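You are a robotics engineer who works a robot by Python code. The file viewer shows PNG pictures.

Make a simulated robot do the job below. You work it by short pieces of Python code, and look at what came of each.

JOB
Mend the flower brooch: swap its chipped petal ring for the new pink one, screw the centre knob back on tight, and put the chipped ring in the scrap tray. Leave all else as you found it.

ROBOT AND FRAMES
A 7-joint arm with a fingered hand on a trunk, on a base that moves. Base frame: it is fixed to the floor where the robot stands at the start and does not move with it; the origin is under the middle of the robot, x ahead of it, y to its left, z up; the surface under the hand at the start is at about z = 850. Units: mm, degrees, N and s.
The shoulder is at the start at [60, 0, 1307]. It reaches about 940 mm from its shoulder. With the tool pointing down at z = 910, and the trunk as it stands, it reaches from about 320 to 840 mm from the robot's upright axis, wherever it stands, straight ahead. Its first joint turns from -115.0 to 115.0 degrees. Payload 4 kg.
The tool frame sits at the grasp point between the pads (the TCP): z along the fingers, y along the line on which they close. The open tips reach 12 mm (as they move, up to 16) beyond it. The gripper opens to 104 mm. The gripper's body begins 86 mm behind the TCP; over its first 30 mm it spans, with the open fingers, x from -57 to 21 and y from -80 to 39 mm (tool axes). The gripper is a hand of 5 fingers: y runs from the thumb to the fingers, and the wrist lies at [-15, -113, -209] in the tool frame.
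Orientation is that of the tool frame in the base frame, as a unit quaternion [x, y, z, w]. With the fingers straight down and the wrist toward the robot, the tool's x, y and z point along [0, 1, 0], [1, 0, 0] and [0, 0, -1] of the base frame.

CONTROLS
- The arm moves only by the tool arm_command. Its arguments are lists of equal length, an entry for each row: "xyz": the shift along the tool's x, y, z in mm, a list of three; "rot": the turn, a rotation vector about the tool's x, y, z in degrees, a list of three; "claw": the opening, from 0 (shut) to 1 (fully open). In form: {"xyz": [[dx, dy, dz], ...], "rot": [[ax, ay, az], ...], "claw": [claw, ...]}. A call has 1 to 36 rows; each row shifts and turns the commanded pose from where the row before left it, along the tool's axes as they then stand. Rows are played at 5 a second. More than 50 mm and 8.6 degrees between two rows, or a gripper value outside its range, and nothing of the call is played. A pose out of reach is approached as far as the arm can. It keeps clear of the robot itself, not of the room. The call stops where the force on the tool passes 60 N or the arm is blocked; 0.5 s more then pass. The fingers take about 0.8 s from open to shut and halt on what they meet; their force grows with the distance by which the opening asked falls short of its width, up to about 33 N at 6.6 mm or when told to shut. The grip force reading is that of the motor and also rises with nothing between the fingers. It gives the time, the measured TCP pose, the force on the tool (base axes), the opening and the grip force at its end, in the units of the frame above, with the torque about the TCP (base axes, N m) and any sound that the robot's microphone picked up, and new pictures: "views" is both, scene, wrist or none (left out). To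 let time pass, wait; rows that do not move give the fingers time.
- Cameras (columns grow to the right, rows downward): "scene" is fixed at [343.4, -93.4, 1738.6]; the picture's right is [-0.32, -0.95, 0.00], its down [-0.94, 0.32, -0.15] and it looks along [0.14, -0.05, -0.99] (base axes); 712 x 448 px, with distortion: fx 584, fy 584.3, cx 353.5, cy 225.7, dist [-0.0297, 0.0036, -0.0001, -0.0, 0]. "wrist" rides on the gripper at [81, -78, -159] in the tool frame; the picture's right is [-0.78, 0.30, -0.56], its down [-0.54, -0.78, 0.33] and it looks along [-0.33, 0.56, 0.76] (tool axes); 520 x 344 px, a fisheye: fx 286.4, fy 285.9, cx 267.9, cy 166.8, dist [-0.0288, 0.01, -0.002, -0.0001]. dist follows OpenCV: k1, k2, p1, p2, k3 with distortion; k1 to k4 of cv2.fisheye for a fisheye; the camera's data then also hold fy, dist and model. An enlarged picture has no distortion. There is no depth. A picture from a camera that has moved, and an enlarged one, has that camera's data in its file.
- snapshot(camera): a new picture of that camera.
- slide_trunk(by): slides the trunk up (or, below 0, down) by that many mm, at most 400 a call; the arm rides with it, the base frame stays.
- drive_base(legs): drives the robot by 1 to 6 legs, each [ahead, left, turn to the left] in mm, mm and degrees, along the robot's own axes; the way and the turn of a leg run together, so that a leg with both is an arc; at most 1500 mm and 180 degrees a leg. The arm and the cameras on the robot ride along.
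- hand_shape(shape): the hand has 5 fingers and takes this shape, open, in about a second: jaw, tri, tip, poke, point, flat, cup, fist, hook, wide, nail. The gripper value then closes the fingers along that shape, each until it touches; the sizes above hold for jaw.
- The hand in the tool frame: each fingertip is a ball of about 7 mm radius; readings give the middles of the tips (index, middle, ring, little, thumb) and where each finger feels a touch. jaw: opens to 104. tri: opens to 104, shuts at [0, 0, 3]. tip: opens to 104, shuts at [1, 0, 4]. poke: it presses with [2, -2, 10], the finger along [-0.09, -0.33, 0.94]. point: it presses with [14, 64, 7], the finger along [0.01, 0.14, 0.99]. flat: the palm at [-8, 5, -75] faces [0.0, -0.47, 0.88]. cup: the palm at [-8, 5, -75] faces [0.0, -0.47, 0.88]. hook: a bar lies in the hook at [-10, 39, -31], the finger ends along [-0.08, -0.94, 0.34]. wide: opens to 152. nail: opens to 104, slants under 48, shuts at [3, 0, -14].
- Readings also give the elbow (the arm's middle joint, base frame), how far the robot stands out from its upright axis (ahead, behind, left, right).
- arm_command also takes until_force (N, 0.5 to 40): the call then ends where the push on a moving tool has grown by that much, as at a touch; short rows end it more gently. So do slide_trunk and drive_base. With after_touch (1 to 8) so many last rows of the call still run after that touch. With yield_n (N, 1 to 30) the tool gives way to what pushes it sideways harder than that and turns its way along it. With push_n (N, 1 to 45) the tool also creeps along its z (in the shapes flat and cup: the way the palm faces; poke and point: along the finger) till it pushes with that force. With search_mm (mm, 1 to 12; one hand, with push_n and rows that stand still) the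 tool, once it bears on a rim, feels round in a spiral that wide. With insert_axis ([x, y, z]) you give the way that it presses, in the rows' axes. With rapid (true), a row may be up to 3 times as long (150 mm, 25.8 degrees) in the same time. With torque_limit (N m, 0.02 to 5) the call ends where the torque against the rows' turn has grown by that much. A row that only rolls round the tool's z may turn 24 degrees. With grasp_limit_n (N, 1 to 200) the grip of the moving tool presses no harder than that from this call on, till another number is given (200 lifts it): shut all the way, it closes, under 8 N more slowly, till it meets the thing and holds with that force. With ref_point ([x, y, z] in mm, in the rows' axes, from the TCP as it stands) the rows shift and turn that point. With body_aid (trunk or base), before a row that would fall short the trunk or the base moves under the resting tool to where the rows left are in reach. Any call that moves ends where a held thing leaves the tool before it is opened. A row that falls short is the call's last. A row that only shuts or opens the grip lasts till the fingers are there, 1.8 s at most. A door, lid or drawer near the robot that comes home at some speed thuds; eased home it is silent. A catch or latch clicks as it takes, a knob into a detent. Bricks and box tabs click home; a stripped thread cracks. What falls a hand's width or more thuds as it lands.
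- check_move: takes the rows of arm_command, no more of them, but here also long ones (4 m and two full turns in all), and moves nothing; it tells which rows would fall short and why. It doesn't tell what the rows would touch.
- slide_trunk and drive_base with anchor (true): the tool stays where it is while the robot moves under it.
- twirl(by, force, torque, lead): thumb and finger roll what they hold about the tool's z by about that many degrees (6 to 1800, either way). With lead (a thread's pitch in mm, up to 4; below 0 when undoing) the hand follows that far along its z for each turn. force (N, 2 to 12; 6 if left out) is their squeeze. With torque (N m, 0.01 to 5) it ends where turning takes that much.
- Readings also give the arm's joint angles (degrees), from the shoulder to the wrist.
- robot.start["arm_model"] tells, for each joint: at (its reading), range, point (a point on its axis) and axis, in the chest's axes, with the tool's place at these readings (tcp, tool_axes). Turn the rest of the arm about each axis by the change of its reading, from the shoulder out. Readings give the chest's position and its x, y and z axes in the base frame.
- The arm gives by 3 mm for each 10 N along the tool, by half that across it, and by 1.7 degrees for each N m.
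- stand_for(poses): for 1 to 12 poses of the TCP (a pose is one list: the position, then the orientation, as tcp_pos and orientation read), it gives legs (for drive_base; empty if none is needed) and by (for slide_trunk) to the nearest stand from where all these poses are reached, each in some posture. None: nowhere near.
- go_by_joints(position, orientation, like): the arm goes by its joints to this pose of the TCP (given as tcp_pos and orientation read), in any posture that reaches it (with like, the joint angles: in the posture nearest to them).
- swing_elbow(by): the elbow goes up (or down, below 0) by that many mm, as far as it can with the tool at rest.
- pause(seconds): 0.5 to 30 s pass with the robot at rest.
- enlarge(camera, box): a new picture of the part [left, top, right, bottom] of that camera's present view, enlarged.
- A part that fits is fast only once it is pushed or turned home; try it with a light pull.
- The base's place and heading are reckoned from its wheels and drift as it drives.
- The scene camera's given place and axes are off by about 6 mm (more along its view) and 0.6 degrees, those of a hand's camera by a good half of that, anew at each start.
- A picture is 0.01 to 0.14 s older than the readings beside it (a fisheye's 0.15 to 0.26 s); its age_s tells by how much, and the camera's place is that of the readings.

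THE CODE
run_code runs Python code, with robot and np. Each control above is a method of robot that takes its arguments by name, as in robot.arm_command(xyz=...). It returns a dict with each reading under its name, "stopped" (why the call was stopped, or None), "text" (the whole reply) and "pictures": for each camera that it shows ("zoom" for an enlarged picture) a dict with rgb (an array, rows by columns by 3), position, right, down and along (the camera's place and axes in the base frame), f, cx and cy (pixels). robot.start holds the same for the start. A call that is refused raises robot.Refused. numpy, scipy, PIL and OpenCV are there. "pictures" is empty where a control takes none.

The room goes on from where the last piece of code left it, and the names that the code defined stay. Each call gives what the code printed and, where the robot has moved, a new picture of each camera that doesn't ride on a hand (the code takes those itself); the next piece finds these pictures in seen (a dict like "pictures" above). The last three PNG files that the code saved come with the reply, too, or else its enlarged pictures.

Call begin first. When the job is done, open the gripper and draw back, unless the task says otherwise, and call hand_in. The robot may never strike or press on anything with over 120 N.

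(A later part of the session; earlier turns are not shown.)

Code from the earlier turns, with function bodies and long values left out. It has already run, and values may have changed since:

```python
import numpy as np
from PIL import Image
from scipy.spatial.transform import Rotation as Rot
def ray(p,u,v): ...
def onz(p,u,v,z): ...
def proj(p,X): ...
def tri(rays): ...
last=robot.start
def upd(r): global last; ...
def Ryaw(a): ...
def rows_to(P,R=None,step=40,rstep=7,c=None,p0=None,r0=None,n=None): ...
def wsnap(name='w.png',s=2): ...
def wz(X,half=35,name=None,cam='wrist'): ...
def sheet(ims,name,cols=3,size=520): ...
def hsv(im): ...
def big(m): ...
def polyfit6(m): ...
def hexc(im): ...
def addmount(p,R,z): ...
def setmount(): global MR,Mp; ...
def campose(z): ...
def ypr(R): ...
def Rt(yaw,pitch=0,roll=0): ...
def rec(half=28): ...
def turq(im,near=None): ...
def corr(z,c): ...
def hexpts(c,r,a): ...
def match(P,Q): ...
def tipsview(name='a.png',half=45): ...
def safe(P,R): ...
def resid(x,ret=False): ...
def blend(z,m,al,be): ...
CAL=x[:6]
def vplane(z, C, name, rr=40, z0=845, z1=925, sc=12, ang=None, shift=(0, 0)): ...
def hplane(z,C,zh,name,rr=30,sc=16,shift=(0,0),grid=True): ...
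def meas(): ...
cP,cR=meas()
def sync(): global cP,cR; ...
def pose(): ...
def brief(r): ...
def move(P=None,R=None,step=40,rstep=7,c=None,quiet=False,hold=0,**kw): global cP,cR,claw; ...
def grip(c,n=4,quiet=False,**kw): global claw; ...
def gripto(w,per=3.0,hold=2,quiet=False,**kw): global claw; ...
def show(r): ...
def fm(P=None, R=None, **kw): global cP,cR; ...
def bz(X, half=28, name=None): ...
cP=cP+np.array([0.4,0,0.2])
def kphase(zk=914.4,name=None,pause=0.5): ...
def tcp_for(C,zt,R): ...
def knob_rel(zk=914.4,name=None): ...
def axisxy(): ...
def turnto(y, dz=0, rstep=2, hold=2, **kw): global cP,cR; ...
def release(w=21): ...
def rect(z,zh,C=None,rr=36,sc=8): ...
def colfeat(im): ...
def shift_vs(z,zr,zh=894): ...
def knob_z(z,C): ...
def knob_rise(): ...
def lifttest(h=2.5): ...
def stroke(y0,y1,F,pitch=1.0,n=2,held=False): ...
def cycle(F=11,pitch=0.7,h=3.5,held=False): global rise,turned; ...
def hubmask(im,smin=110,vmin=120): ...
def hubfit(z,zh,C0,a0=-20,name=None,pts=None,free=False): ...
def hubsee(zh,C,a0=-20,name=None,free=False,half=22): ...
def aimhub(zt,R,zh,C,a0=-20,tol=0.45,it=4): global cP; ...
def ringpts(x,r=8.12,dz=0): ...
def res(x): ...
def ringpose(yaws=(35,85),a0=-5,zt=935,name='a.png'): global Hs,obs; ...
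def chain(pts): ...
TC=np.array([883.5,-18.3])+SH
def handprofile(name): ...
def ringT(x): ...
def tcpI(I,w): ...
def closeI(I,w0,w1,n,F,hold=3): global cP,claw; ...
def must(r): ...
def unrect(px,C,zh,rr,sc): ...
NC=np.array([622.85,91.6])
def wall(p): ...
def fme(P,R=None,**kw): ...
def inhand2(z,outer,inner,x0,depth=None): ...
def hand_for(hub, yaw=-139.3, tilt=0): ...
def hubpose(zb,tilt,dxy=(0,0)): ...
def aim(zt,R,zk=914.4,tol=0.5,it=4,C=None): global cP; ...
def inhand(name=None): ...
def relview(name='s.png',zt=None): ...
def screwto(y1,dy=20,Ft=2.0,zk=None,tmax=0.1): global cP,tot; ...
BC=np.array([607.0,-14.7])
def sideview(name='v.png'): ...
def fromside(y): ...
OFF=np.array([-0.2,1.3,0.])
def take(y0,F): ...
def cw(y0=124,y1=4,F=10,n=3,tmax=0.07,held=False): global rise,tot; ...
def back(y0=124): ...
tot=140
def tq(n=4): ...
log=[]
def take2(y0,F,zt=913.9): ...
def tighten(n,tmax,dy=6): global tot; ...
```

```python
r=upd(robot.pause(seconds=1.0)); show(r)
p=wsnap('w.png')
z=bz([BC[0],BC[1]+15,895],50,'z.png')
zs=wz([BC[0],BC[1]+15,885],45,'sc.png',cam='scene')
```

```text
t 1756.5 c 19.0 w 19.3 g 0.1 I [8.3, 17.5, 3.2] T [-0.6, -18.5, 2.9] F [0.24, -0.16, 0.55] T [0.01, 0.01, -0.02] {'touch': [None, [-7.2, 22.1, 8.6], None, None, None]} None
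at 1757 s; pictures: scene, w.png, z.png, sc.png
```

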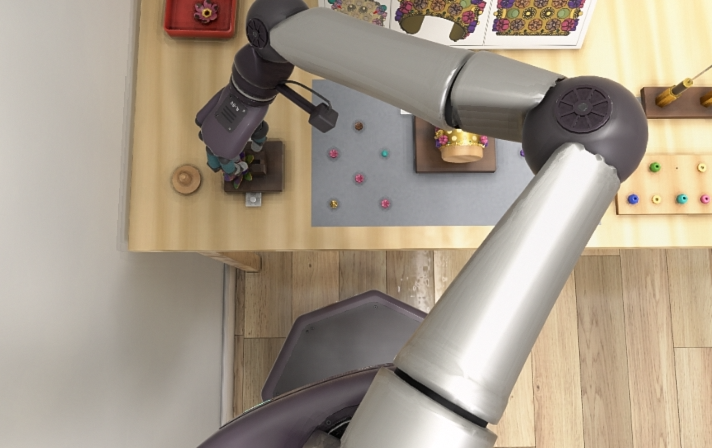

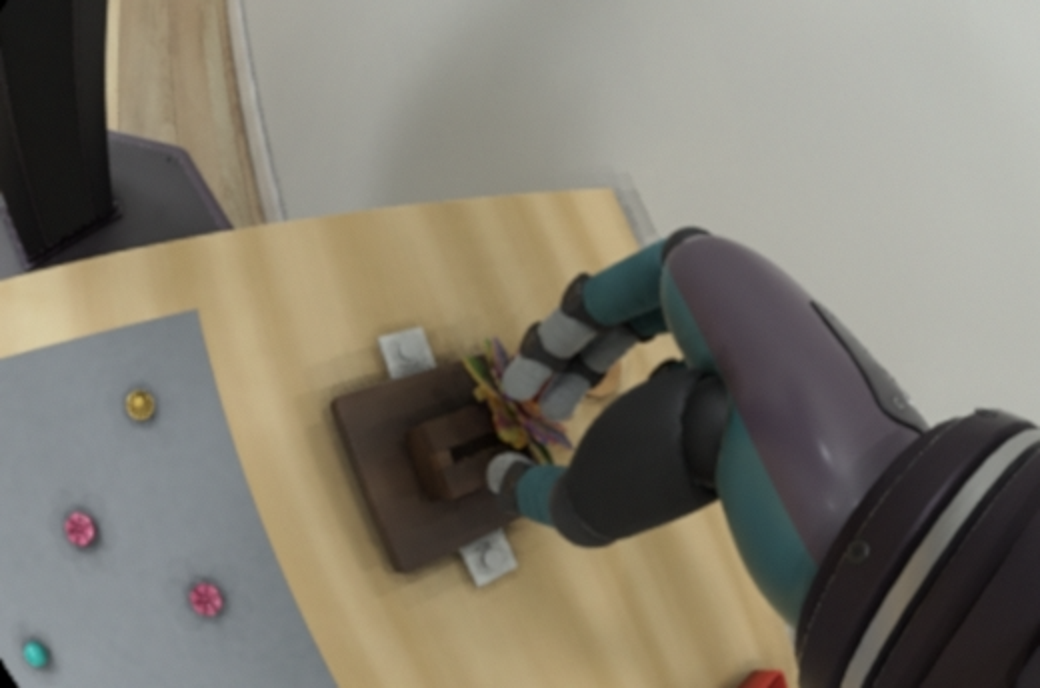

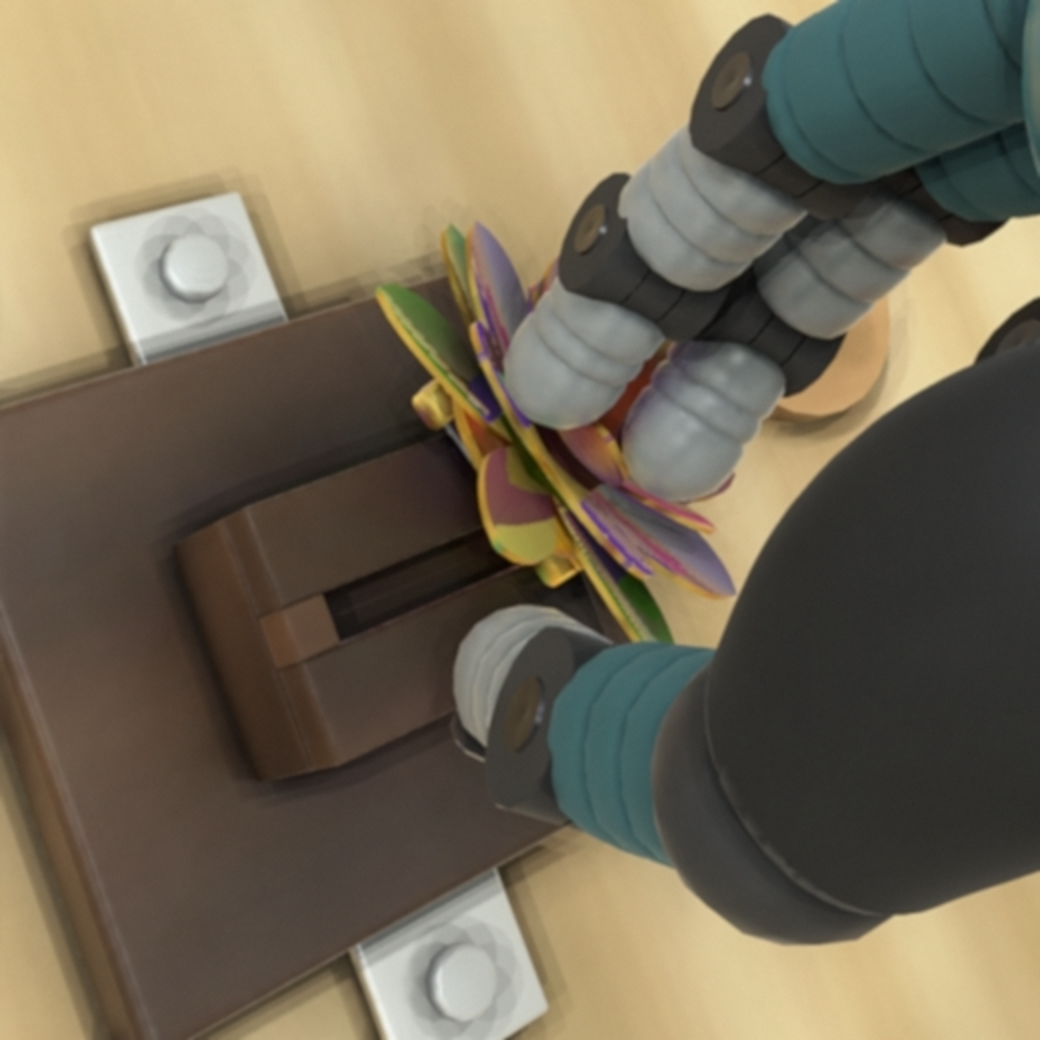

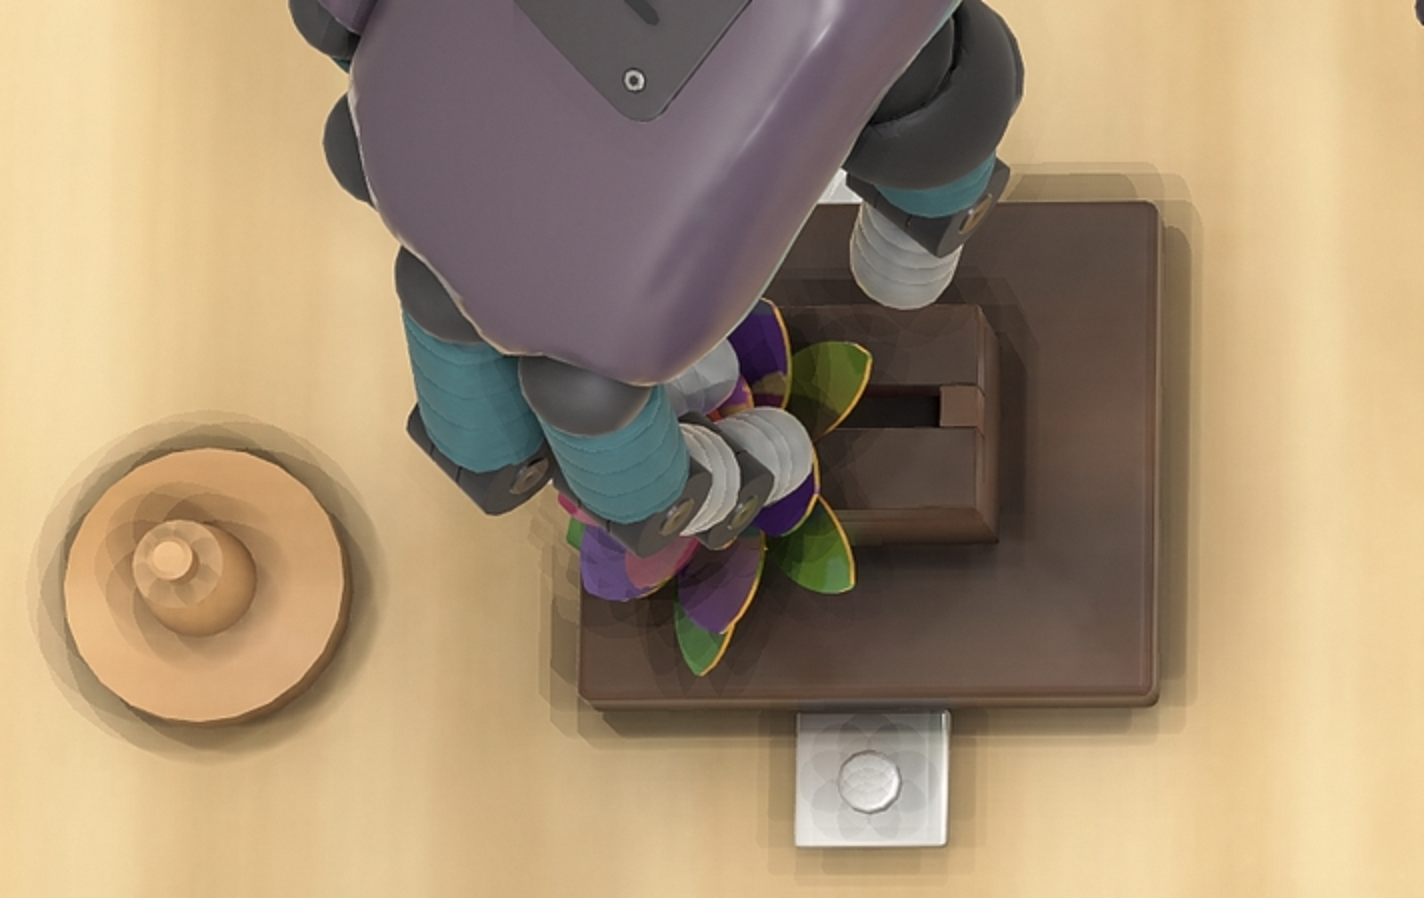

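```python
ims=[]
for dz in (2,3,5,10):
    r=must(move(cP+[0,0,dz],step=1.0 if dz<6 else 2,hold=2,quiet=True)); print(cP[2].round(1),r['mean force'],r.get('touch'),r.get('sound'))
    upd(robot.pause(seconds=0.5))
    ims.append(bz([BC[0],BC[1]+15,895],45)['rgb'])
sheet(ims,'s.png',cols=2)
r=fme(cP+[0,0,25],step=5)
upd(robot.pause(seconds=0.5))
zA=bz([BC[0],BC[1]+15,890],40,'z.png')
```

```text
926.6 [0.01, 0.03, -0.19] None None
929.6 [-0.22, 0.07, 0.26] None None
934.6 [0.21, -0.49, 0.18] None None
944.6 [0.06, -0.33, 0.1] None None
t 1765.0 cmd [607.3 -16.  969.6] [112.   0.   0.] err [-0.6 -2.1  0.4] [1.  0.2 0. ] F [0.14, 0.54, 0.01] T [0.01, 0.05, 0.03] w 18.9 g 0.1 stop None
    joints [51.3, 84.8, 69.9, 91.6, -45.3, 64.6, -90.2] elbow [403.9, -320.5, 1299.8] wall 542
at 1766 s; pictures: scene, s.png, z.png
```

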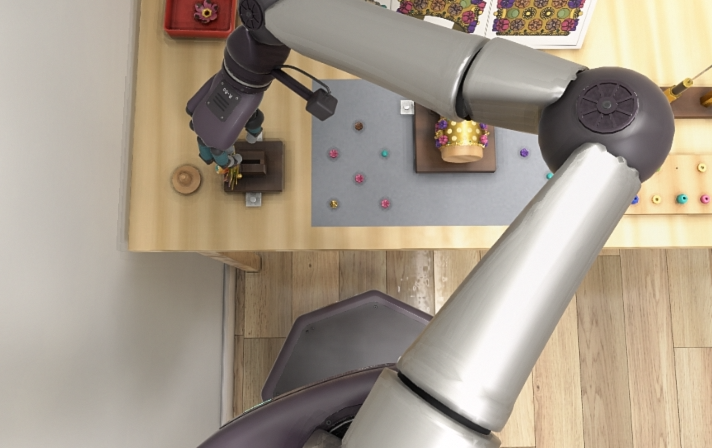

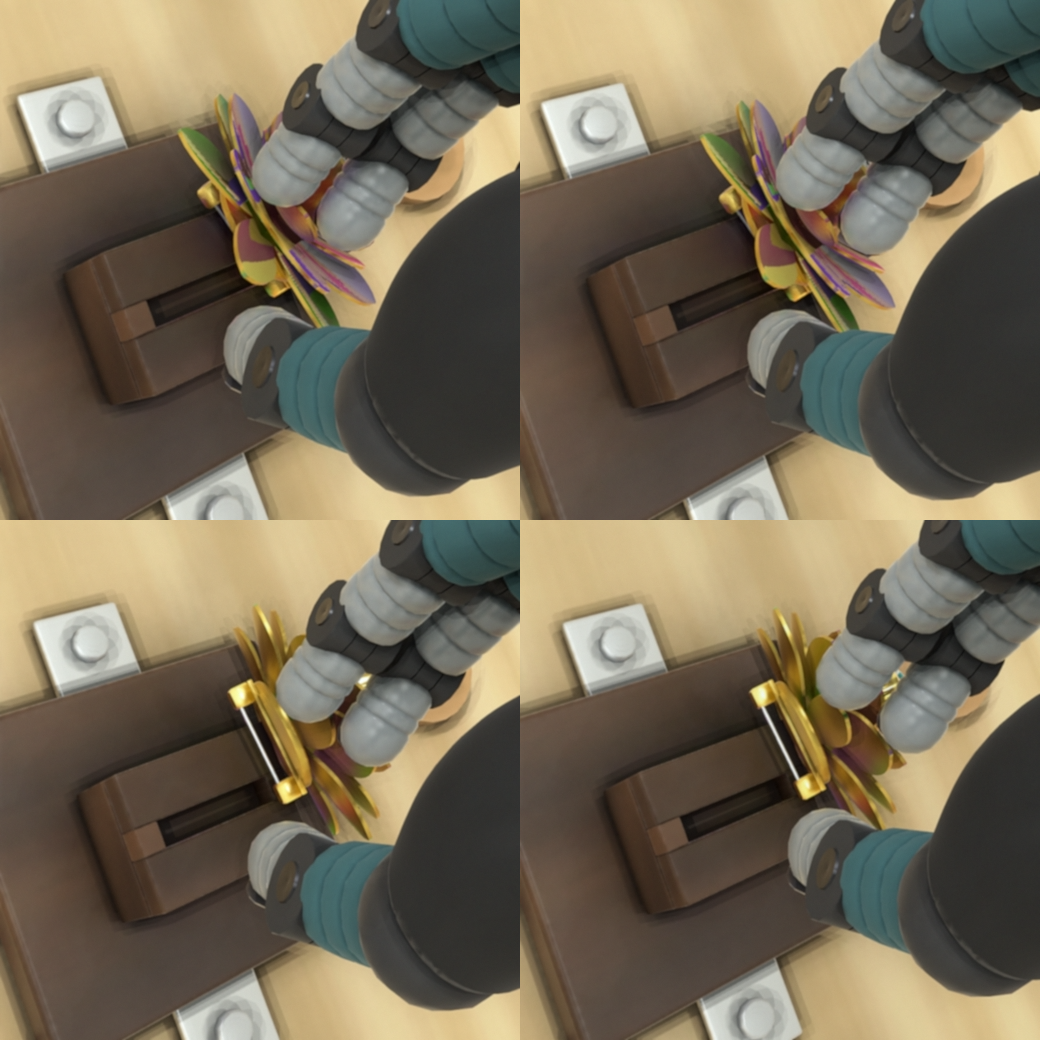

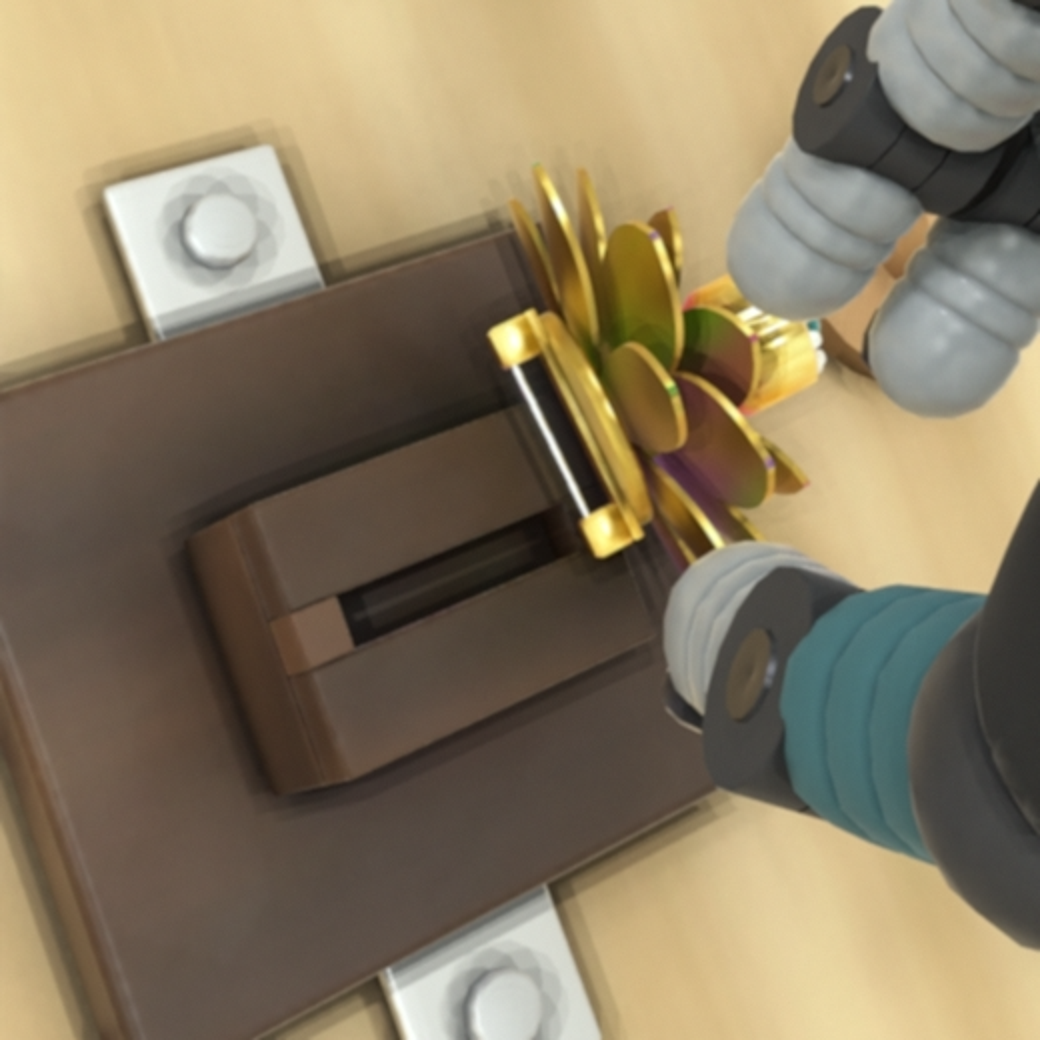

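```python
print(NC,TC, wall([BC[0],BC[1],900]))
sync()
V={}
Q=np.array([607,15,890.])
fme([607,-10,975],Rt(112),step=8,quiet=True); upd(robot.pause(seconds=0.5)); V['a']=bz(Q,42)
fme([615,10,975],Rt(60),step=8,rstep=5,quiet=True); upd(robot.pause(seconds=0.5)); V['b']=bz(Q,42,'b.png')
fme([615,10,975],Rt(10),step=8,rstep=5,quiet=True); upd(robot.pause(seconds=0.5)); V['c']=bz(Q,42,'c.png')
fme([620,20,975],Rt(-18),step=8,rstep=5,quiet=True); upd(robot.pause(seconds=0.5)); V['d']=bz(Q,42,'d.png')
```

```text
[622.85  91.6 ] [881.35 -14.6 ] 188.08100000000002
    joints [51.1, 84.6, 71.1, 92.2, -45.4, 64.3, -88.3] elbow [407.7, -317.7, 1299.3] wall 538
    joints [50.7, 66.0, 54.5, 111.5, -48.2, 15.3, -36.3] elbow [388.7, -298.8, 1409.8] wall 526
    joints [4.8, 43.2, 9.9, 124.2, 1.9, -24.1, -11.7] elbow [425.3, -68.8, 1524.2] wall 296
    joints [-21.2, 43.4, -6.5, 121.7, 45.8, -22.6, -12.0] elbow [411.2, 38.5, 1523.4] wall 199
at 1776 s; pictures: scene, b.png, c.png, d.png
```

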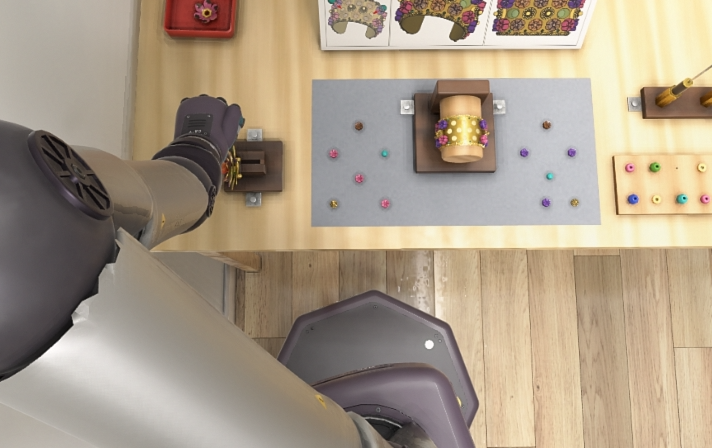

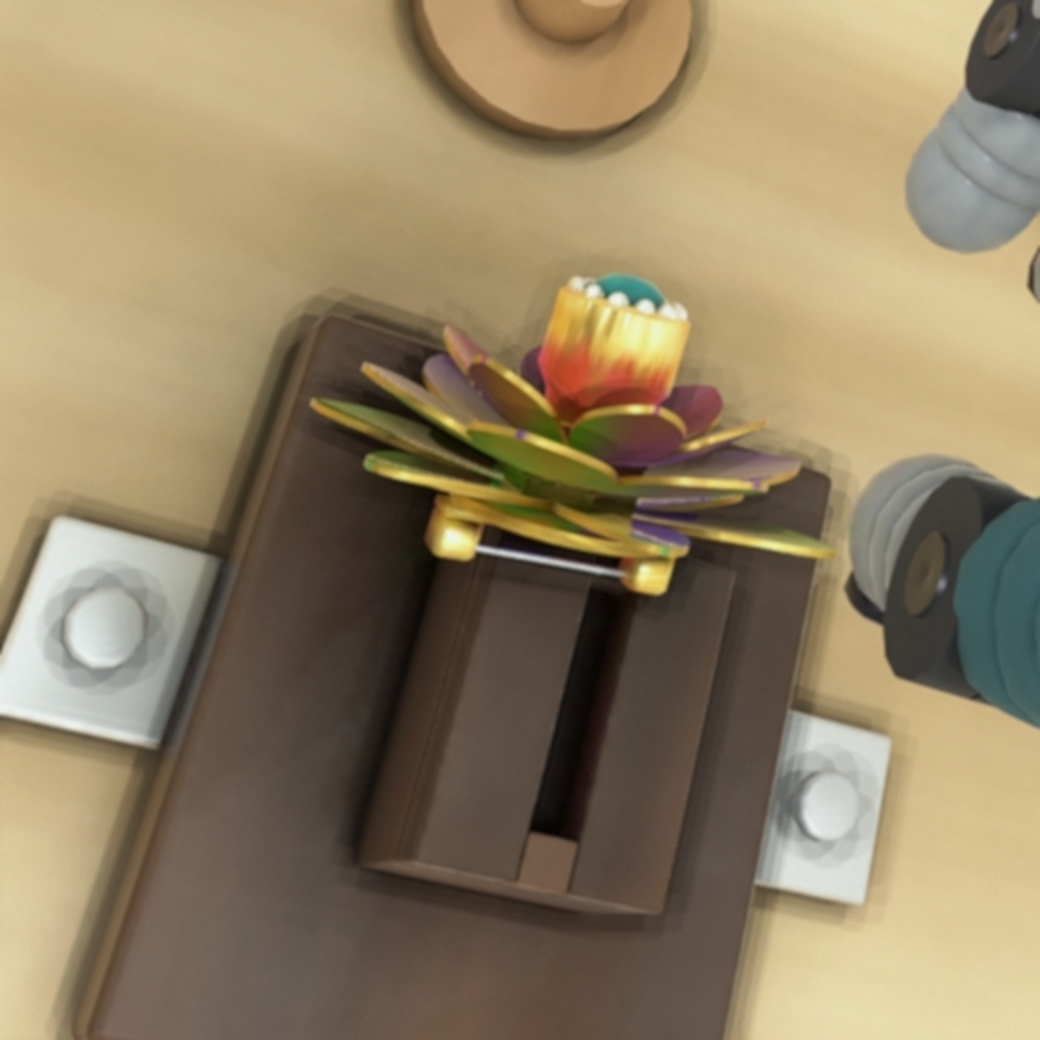

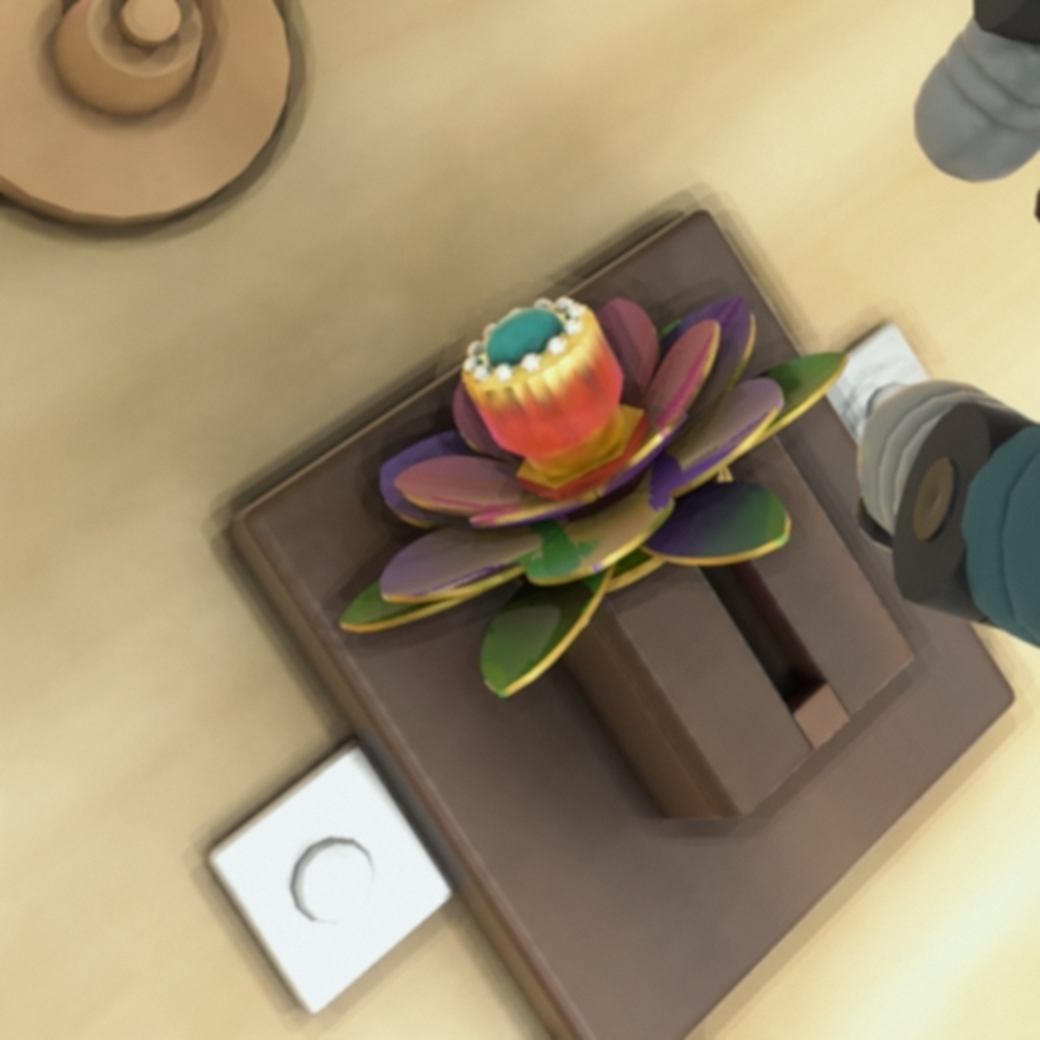

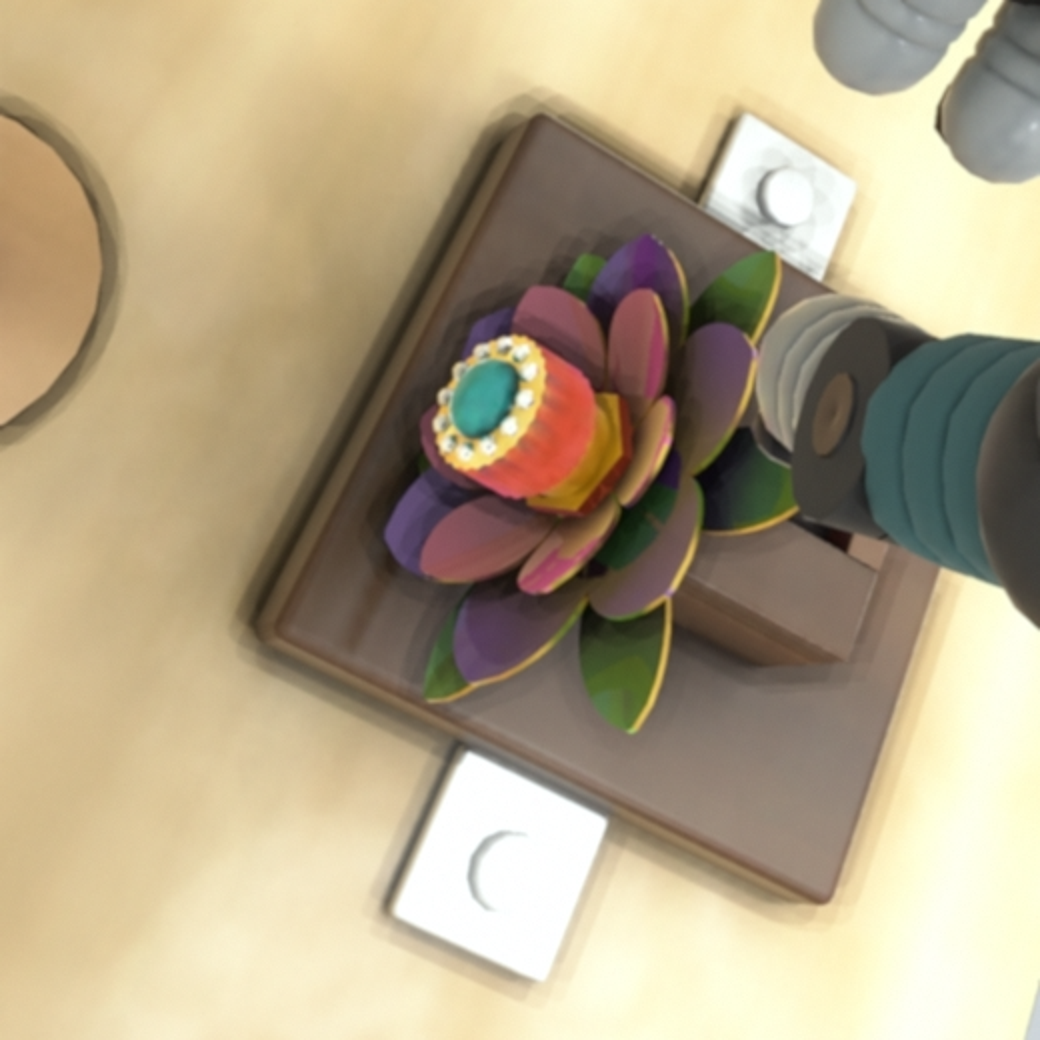

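```python
fme([615,10,975],Rt(10),step=8,rstep=5,quiet=True)
fme([615,10,975],Rt(60),step=8,rstep=5,quiet=True)
def T3(obs,name=''):
    rs=[ray(corr(V[k],CAL),u/2-0.25,v/2-0.25) for k,(u,v) in obs.items()]
    X,e=tri(rs); print(name,X.round(1),np.round(e,2)); return X
V['z']=zA
Image.fromarray(V['a']['rgb']).resize((1040,1040),Image.BICUBIC).save('a.png')
Ln=T3({'z':(516,337),'b':(452,535)},'near lug'); Lf=T3({'z':(611,530),'b':(646,574)},'far lug')
K=T3({'b':(628,297),'c':(524,335),'d':(485,398)},'turq')
l1=T3({'b':(312,402),'c':(342,625),'d':(425,697)},'leaf near')
l2=T3({'b':(832,553),'c':(847,355),'d':(775,253)},'leaf far')
l3=T3({'b':(368,462),'c':(503,693),'d':(632,731)},'leaf near up')
l4=T3({'b':(686,549),'c':(787,535)},'leaf far up')
b1=T3({'b':(662,912),'c':(912,660),'z':(320,785)},'block far right')
b2=T3({'b':(412,862),'c':(745,815),'d':(847,657),'z':(243,506)},'block near right')
s1=T3({'b':(531,832),'c':(793,711),'z':(338,595)},'slot near right')
s2=T3({'b':(578,840),'c':(826,682),'z':(355,646)},'slot far right')
p1=T3({'b':(327,320),'c':(243,512),'d':(275,630)},'plate near left')
p2=T3({'b':(830,478),'c':(703,212),'d':(542,117)},'plate far left')
```

```text
joints [4.3, 43.2, 9.2, 124.0, 1.7, -23.4, -11.3] elbow [425.6, -65.2, 1523.4] wall 293
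    joints [51.3, 67.2, 55.7, 111.3, -52.0, 16.4, -33.7] elbow [388.3, -300.5, 1405.8] wall 528
near lug [589.9   6.8 892.4] [0.71 0.71]
far lug [614.2   0.5 892.8] [0.89 0.89]
turq [609.3  32.7 901.7] [0.15 0.26 0.13]
leaf near [577.5  25.3 876.8] [0.44 0.63 0.22]
leaf far [630.9  -0.8 908.3] [0.17 0.25 0.31]
leaf near up [574.3  12.9 909. ] [0.17 0.36 0.21]
leaf far up [602.   -0.2 925.7] [1.08 1.08]
block far right [614.7 -39.8 884. ] [1.57 0.43 1.17]
block near right [585.3 -28.6 885.9] [0.22 0.42 0.6  0.29]
slot near right [598.9 -27.2 886.9] [0.45 0.68 0.55]
slot far right [604.5 -29.2 886.9] [0.37 0.7  0.38]
plate near left [585.   39.7 858.4] [0.52 0.67 0.32]
plate far left [657.1  14.1 861.8] [0.72 0.89 0.17]
at 1781 s; pictures: scene, a.png
```

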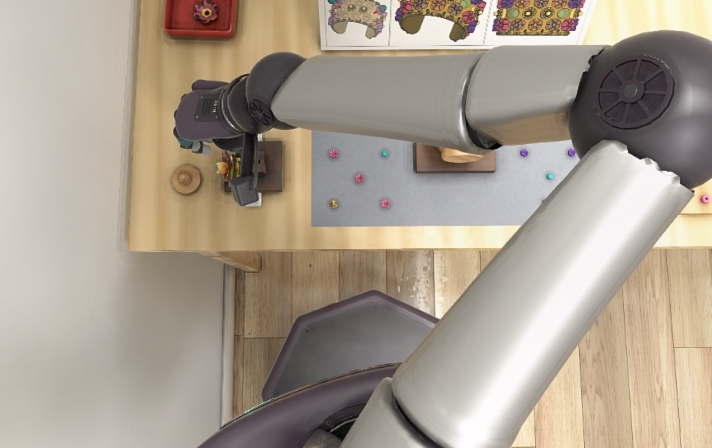

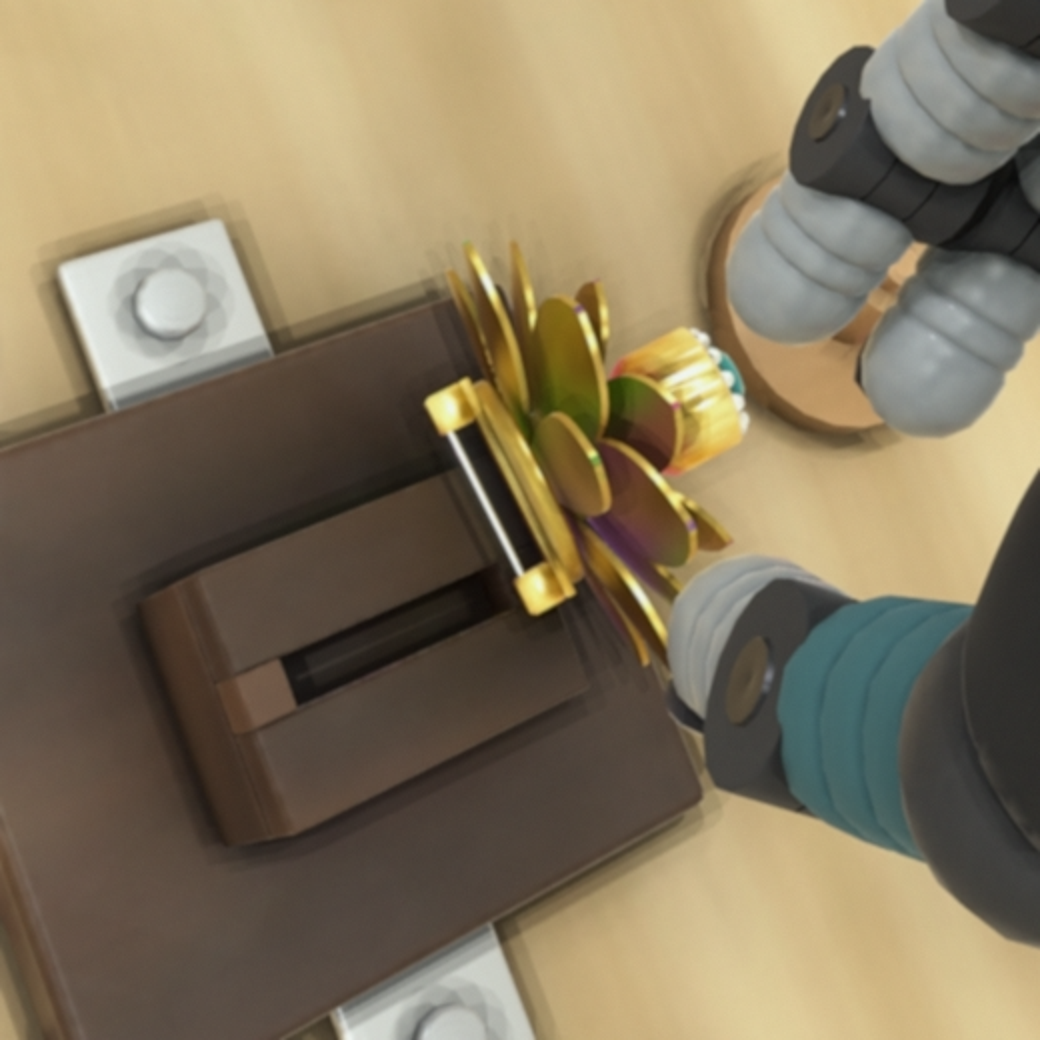

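```python
fme([615,0,1000],Rt(60),step=8,quiet=True)
r=upd(robot.hand_shape(shape='tip')); claw=1.0; print(r['fingertips'],r['width'])
r=gripto(26,per=6,hold=3,grasp_limit_n=4); print(r['fingertips'])
r=gripto(16,per=2,hold=3); print(r['fingertips'])
wsnap('w.png')
zs=wz(np.array(last['tcp_pos']),70,'sc.png',cam='scene')
```

```text
joints [55.7, 65.1, 61.0, 112.3, -49.2, 21.3, -35.5] elbow [366.8, -308.5, 1409.0] wall 542
[[1.6, 57.6, 1.7], [-7.7, -2.9, -45.8], [-25.7, -6.4, -54.9], [-37.2, -7.5, -62.6], [0.0, -58.2, 1.7]] 90.6
t 1789.6 c 26.0 w 29.2 g 0.0 I [0.9, 20.0, 4.3] T [0.1, -20.7, 3.2] F [-0.08, 0.12, -0.02] T [0.0, 0.01, -0.01] {} None
[[0.9, 20.0, 4.3], [-9.0, -4.0, -47.8], [-25.0, -7.8, -55.7], [-35.2, -8.0, -62.0], [0.1, -20.7, 3.2]]
t 1792.4 c 16.0 w 13.9 g 0.1 I [1.1, 15.9, 5.4] T [-0.3, -16.3, 2.4] F [-0.1, 0.15, 0.06] T [-0.01, -0.02, -0.01] {} None
[[1.1, 15.9, 5.4], [-8.1, -4.7, -47.4], [-25.0, -7.8, -55.7], [-36.6, -8.6, -62.3], [-0.3, -16.3, 2.4]]
at 1792 s; pictures: scene, w.png, sc.png
```

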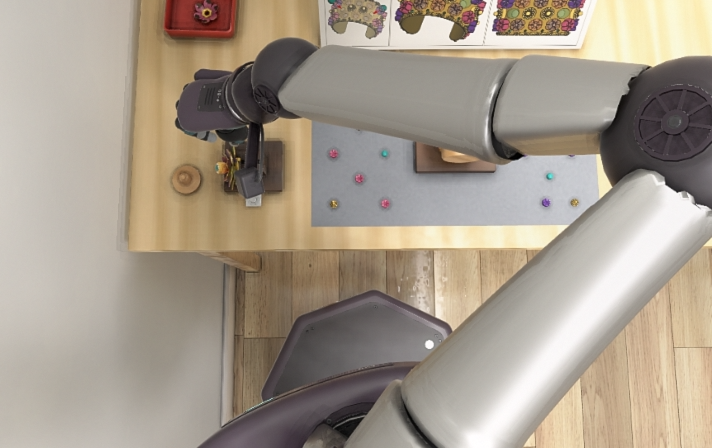

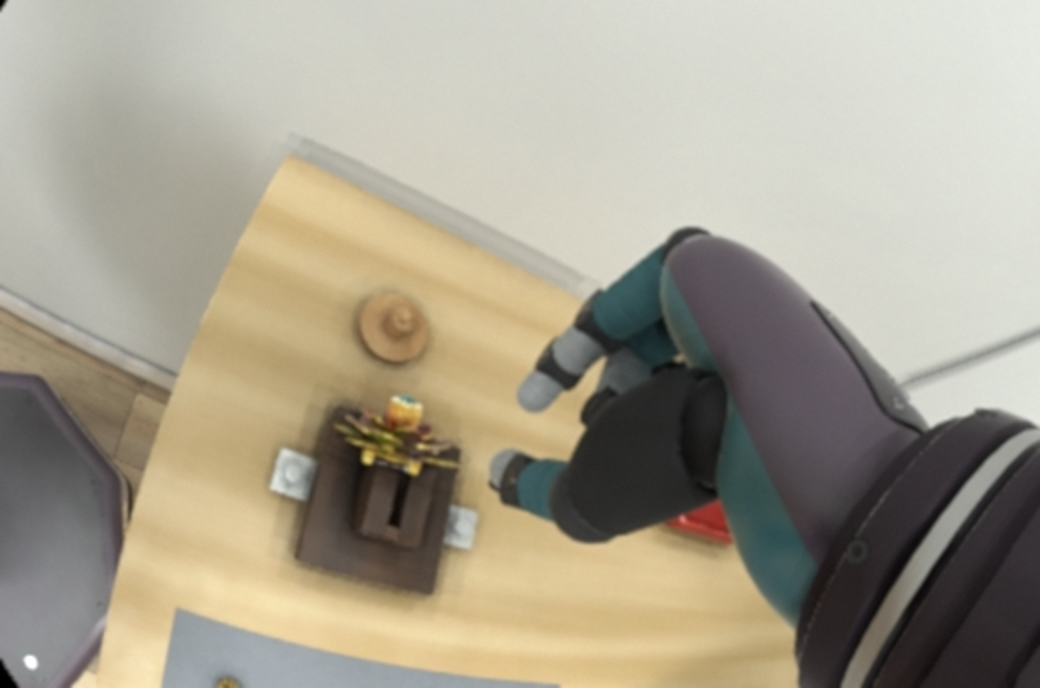

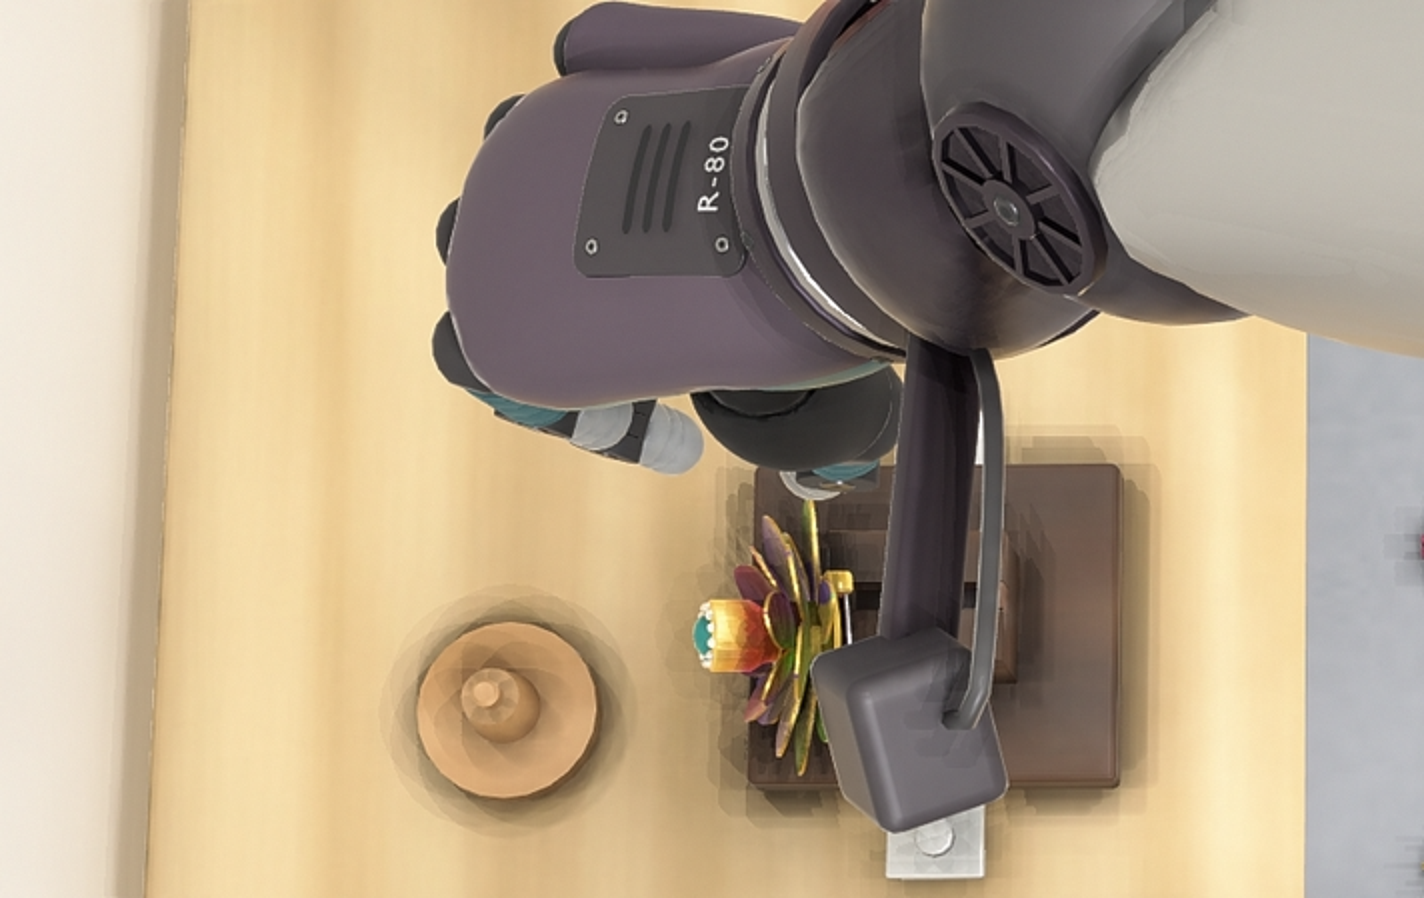

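```python
print(last['joint angles'],last['chest position'],last['chest axes'])
ax=(K-(Ln+Lf)/2); ax/=np.linalg.norm(ax); print(ax,np.degrees(np.arctan2(ax[1],ax[0])),np.degrees(np.arcsin(ax[2])))
Rp=Rt(-14,0,-15); print(Rp.as_matrix().T.round(2))
```

```text
[55.6, 65.1, 61.0, 112.3, -49.2, 21.3, -35.5] [130.1, -49.2, 1260.6] [[1.0, 0.0022, -0.0014], [-0.0022, 1.0, 0.0002], [0.0014, -0.0002, 1.0]]
[0.2301408  0.92817194 0.29245865] 76.0743238871468 17.005209515930723
[[ 0.23  0.94 -0.26]
 [ 0.97 -0.24  0.  ]
 [-0.06 -0.25 -0.97]]
at 1792 s; pictures: none, as the robot has not moved
```

```python
AM=robot.start['arm_model']
def FK(q):
    R=Rot.identity(); t=np.zeros(3); pts=[]
    for i in range(7):
        p=R.apply(AM['point'][i])+t; a=R.apply(AM['axis'][i]); pts.append(p)
        Ri=Rot.from_rotvec(a/np.linalg.norm(a)*np.radians(q[i]-AM['at'][i]))
        t=Ri.apply(t-p)+p; R=Ri*R
    c=np.array(last['chest position'])
    Rtool=R*Rot.from_matrix(np.array(AM['tool_axes']).T)
    return R.apply(AM['tcp'])+t+c,Rtool,[p+c for p in pts]
P_,R_,pts=FK(last['joint angles']); print(P_.round(1),ypr(R_).round(1),pts[3].round(0),last['tcp_pos'],last['elbow'])
from scipy.optimize import least_squares
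def IK(P,R,q0,w=0.02):
    def f(q):
        p,Rm,_=FK(q); return np.r_[p-P,np.degrees((Rm*R.inv()).as_rotvec())*3,w*(q-q0)]
    lo,hi=np.array(AM['range']).T
    return least_squares(f,np.clip(q0,lo+1,hi-1),bounds=(lo,hi)).x
G=K-4.2*ax
for q0 in ([26,63,39,122,44,-54,-42],[35,70,50,120,50,-70,-40]):
    for P in (G,G+[0,-60,130]):
        q=IK(P,Rp,np.array(q0,float)); p,Rm,pts=FK(q); print(q.round(0),'err',np.linalg.norm(p-P).round(2),'elbow',pts[3].round(0),'wall elbow',round(wall(pts[3])),'wrist',round(wall(pts[5])),'cam',round(wall(p+Rm.apply(Mp))))
qa=np.array(last['joint angles']); qb=IK(G+[0,-70,130],Rt(-14),np.array([30,60,45,122,44,-54,-42.]))
print(qb.round(0))
for s in np.linspace(0,1,7):
    p,Rm,pts=FK(qa+s*(qb-qa)); print(p.round(0),ypr(Rm).round(0),'cam',(p+Rm.apply(Mp)).round(0),round(wall(p+Rm.apply(Mp))),'elbow',round(wall(pts[3])))
```

```text
[ 614.9    0.6 1000.9] [60.1  0.1 -0. ] [ 368. -310. 1409.] [614.3, -0.7, 1000.9] [366.8, -308.5, 1409.0]
[ 10.  68.  38. 114.  59. -64. -56.] err 0.0 elbow [ 508. -106. 1393.] wall elbow 306 wrist 115 cam 33
[ 26.  44.  48. 124.  73. -55. -72.] err 0.01 elbow [ 407. -156. 1512.] wall elbow 385 wrist 172 cam 90
[ 18.  74.  46. 114.  55. -72. -62.] err 0.0 elbow [ 510. -149. 1358.] wall elbow 346 wrist 115 cam 33
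[ 36.  54.  60. 124.  68. -66. -77.] err 0.01 elbow [ 418. -212. 1468.] wall elbow 434 wrist 172 cam 90
[ 38.  41.  47. 128.  59. -37. -60.]
[ 615.    1. 1001.] [60.  0. -0.] cam [ 506.  -26. 1160.] 231 elbow 543
[ 616.   41. 1022.] [52. -6.  6.] cam [ 506.    6. 1179.] 200 elbow 523
[ 626.   62. 1037.] [41. -9. 10.] cam [ 512.   33. 1193.] 173 elbow 503
[ 638.   61. 1044.] [ 28. -10.  12.] cam [ 523.   53. 1202.] 150 elbow 483
[ 644.   41. 1043.] [14. -7. 11.] cam [ 535.   64. 1204.] 136 elbow 463
[ 636.    5. 1037.] [ 0. -4.  7.] cam [ 547.   65. 1199.] 131 elbow 444
[ 608.  -41. 1031.] [-14.  -0.   0.] cam [ 552.   57. 1190.] 138 elbow 426
at 1792 s; pictures: none, as the robot has not moved
```

```python
r=gripto(24,per=2,hold=2,quiet=True)
Pq=G+[0,-70,130]
r=upd(robot.go_by_joints(position=[float(v) for v in Pq],orientation=[float(v) for v in Rt(-14).as_quat()],like=[float(v) for v in qb])); sync(); print(r['joint angles'],r['elbow'],r['stopped'],cP,ypr(cR))
Rp=Rt(-14,0,-12); PC=np.array([0.5,-0.2,3.7])
def tcp_pinch(G,R,backoff=0): return G-R.apply(PC+[0,0,backoff])
fme(tcp_pinch(G,Rp,80)+[0,-20,0],Rp,step=8,rstep=3)
upd(robot.pause(seconds=0.5)); V['e']=bz(K,30,'e.png')
fme(tcp_pinch(G,Rp,45),Rp,step=6,rstep=3)
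upd(robot.pause(seconds=0.5)); V['f']=bz(K,30,'f.png'); wsnap('w.png'); print(last['fingertips'],safe(cP,cR))
```

```text
[36.4, 40.1, 45.7, 127.9, 59.2, -36.8, -58.8] [368.8, -181.9, 1528.5] None [ 609.08247463  -41.13163648 1029.99424463] [-14.12292259  -0.08775611   0.00771266]
t 1805.8 cmd [612.6  25.2 982.5] [-14.   0. -12.] err [-0.8 -0.6  0.3] [ 0.2 -0.1 -0.2] F [0.17, -0.21, 0.22] T [-0.03, -0.04, 0.03] w 20.0 g 0.1 stop None
    joints [14.1, 51.6, 41.7, 119.9, 68.9, -56.8, -61.6] elbow [453.1, -112.2, 1477.1] wall 329
t 1808.2 cmd [610.8  38.1 948.3] [-14.   0. -12.] err [-1.8 -1.4  0.9] [ 0.1 -0.  -0.2] F [-0.02, 0.09, -0.23] T [0.0, -0.01, 0.0] w 20.0 g 0.2 stop None
    joints [11.1, 58.0, 40.0, 117.7, 64.6, -59.6, -57.4] elbow [477.2, -103.3, 1444.1] wall 313
[[0.2, 18.7, 5.5], [-8.1, -4.7, -47.4], [-25.0, -7.8, -55.7], [-36.6, -8.6, -62.3], [0.0, -19.3, 3.1]] {'cam': (31, 1087), 'wr': (117, 1156), 'tcp': (137, 948)}
at 1809 s; pictures: scene, e.png, f.png, w.png
```

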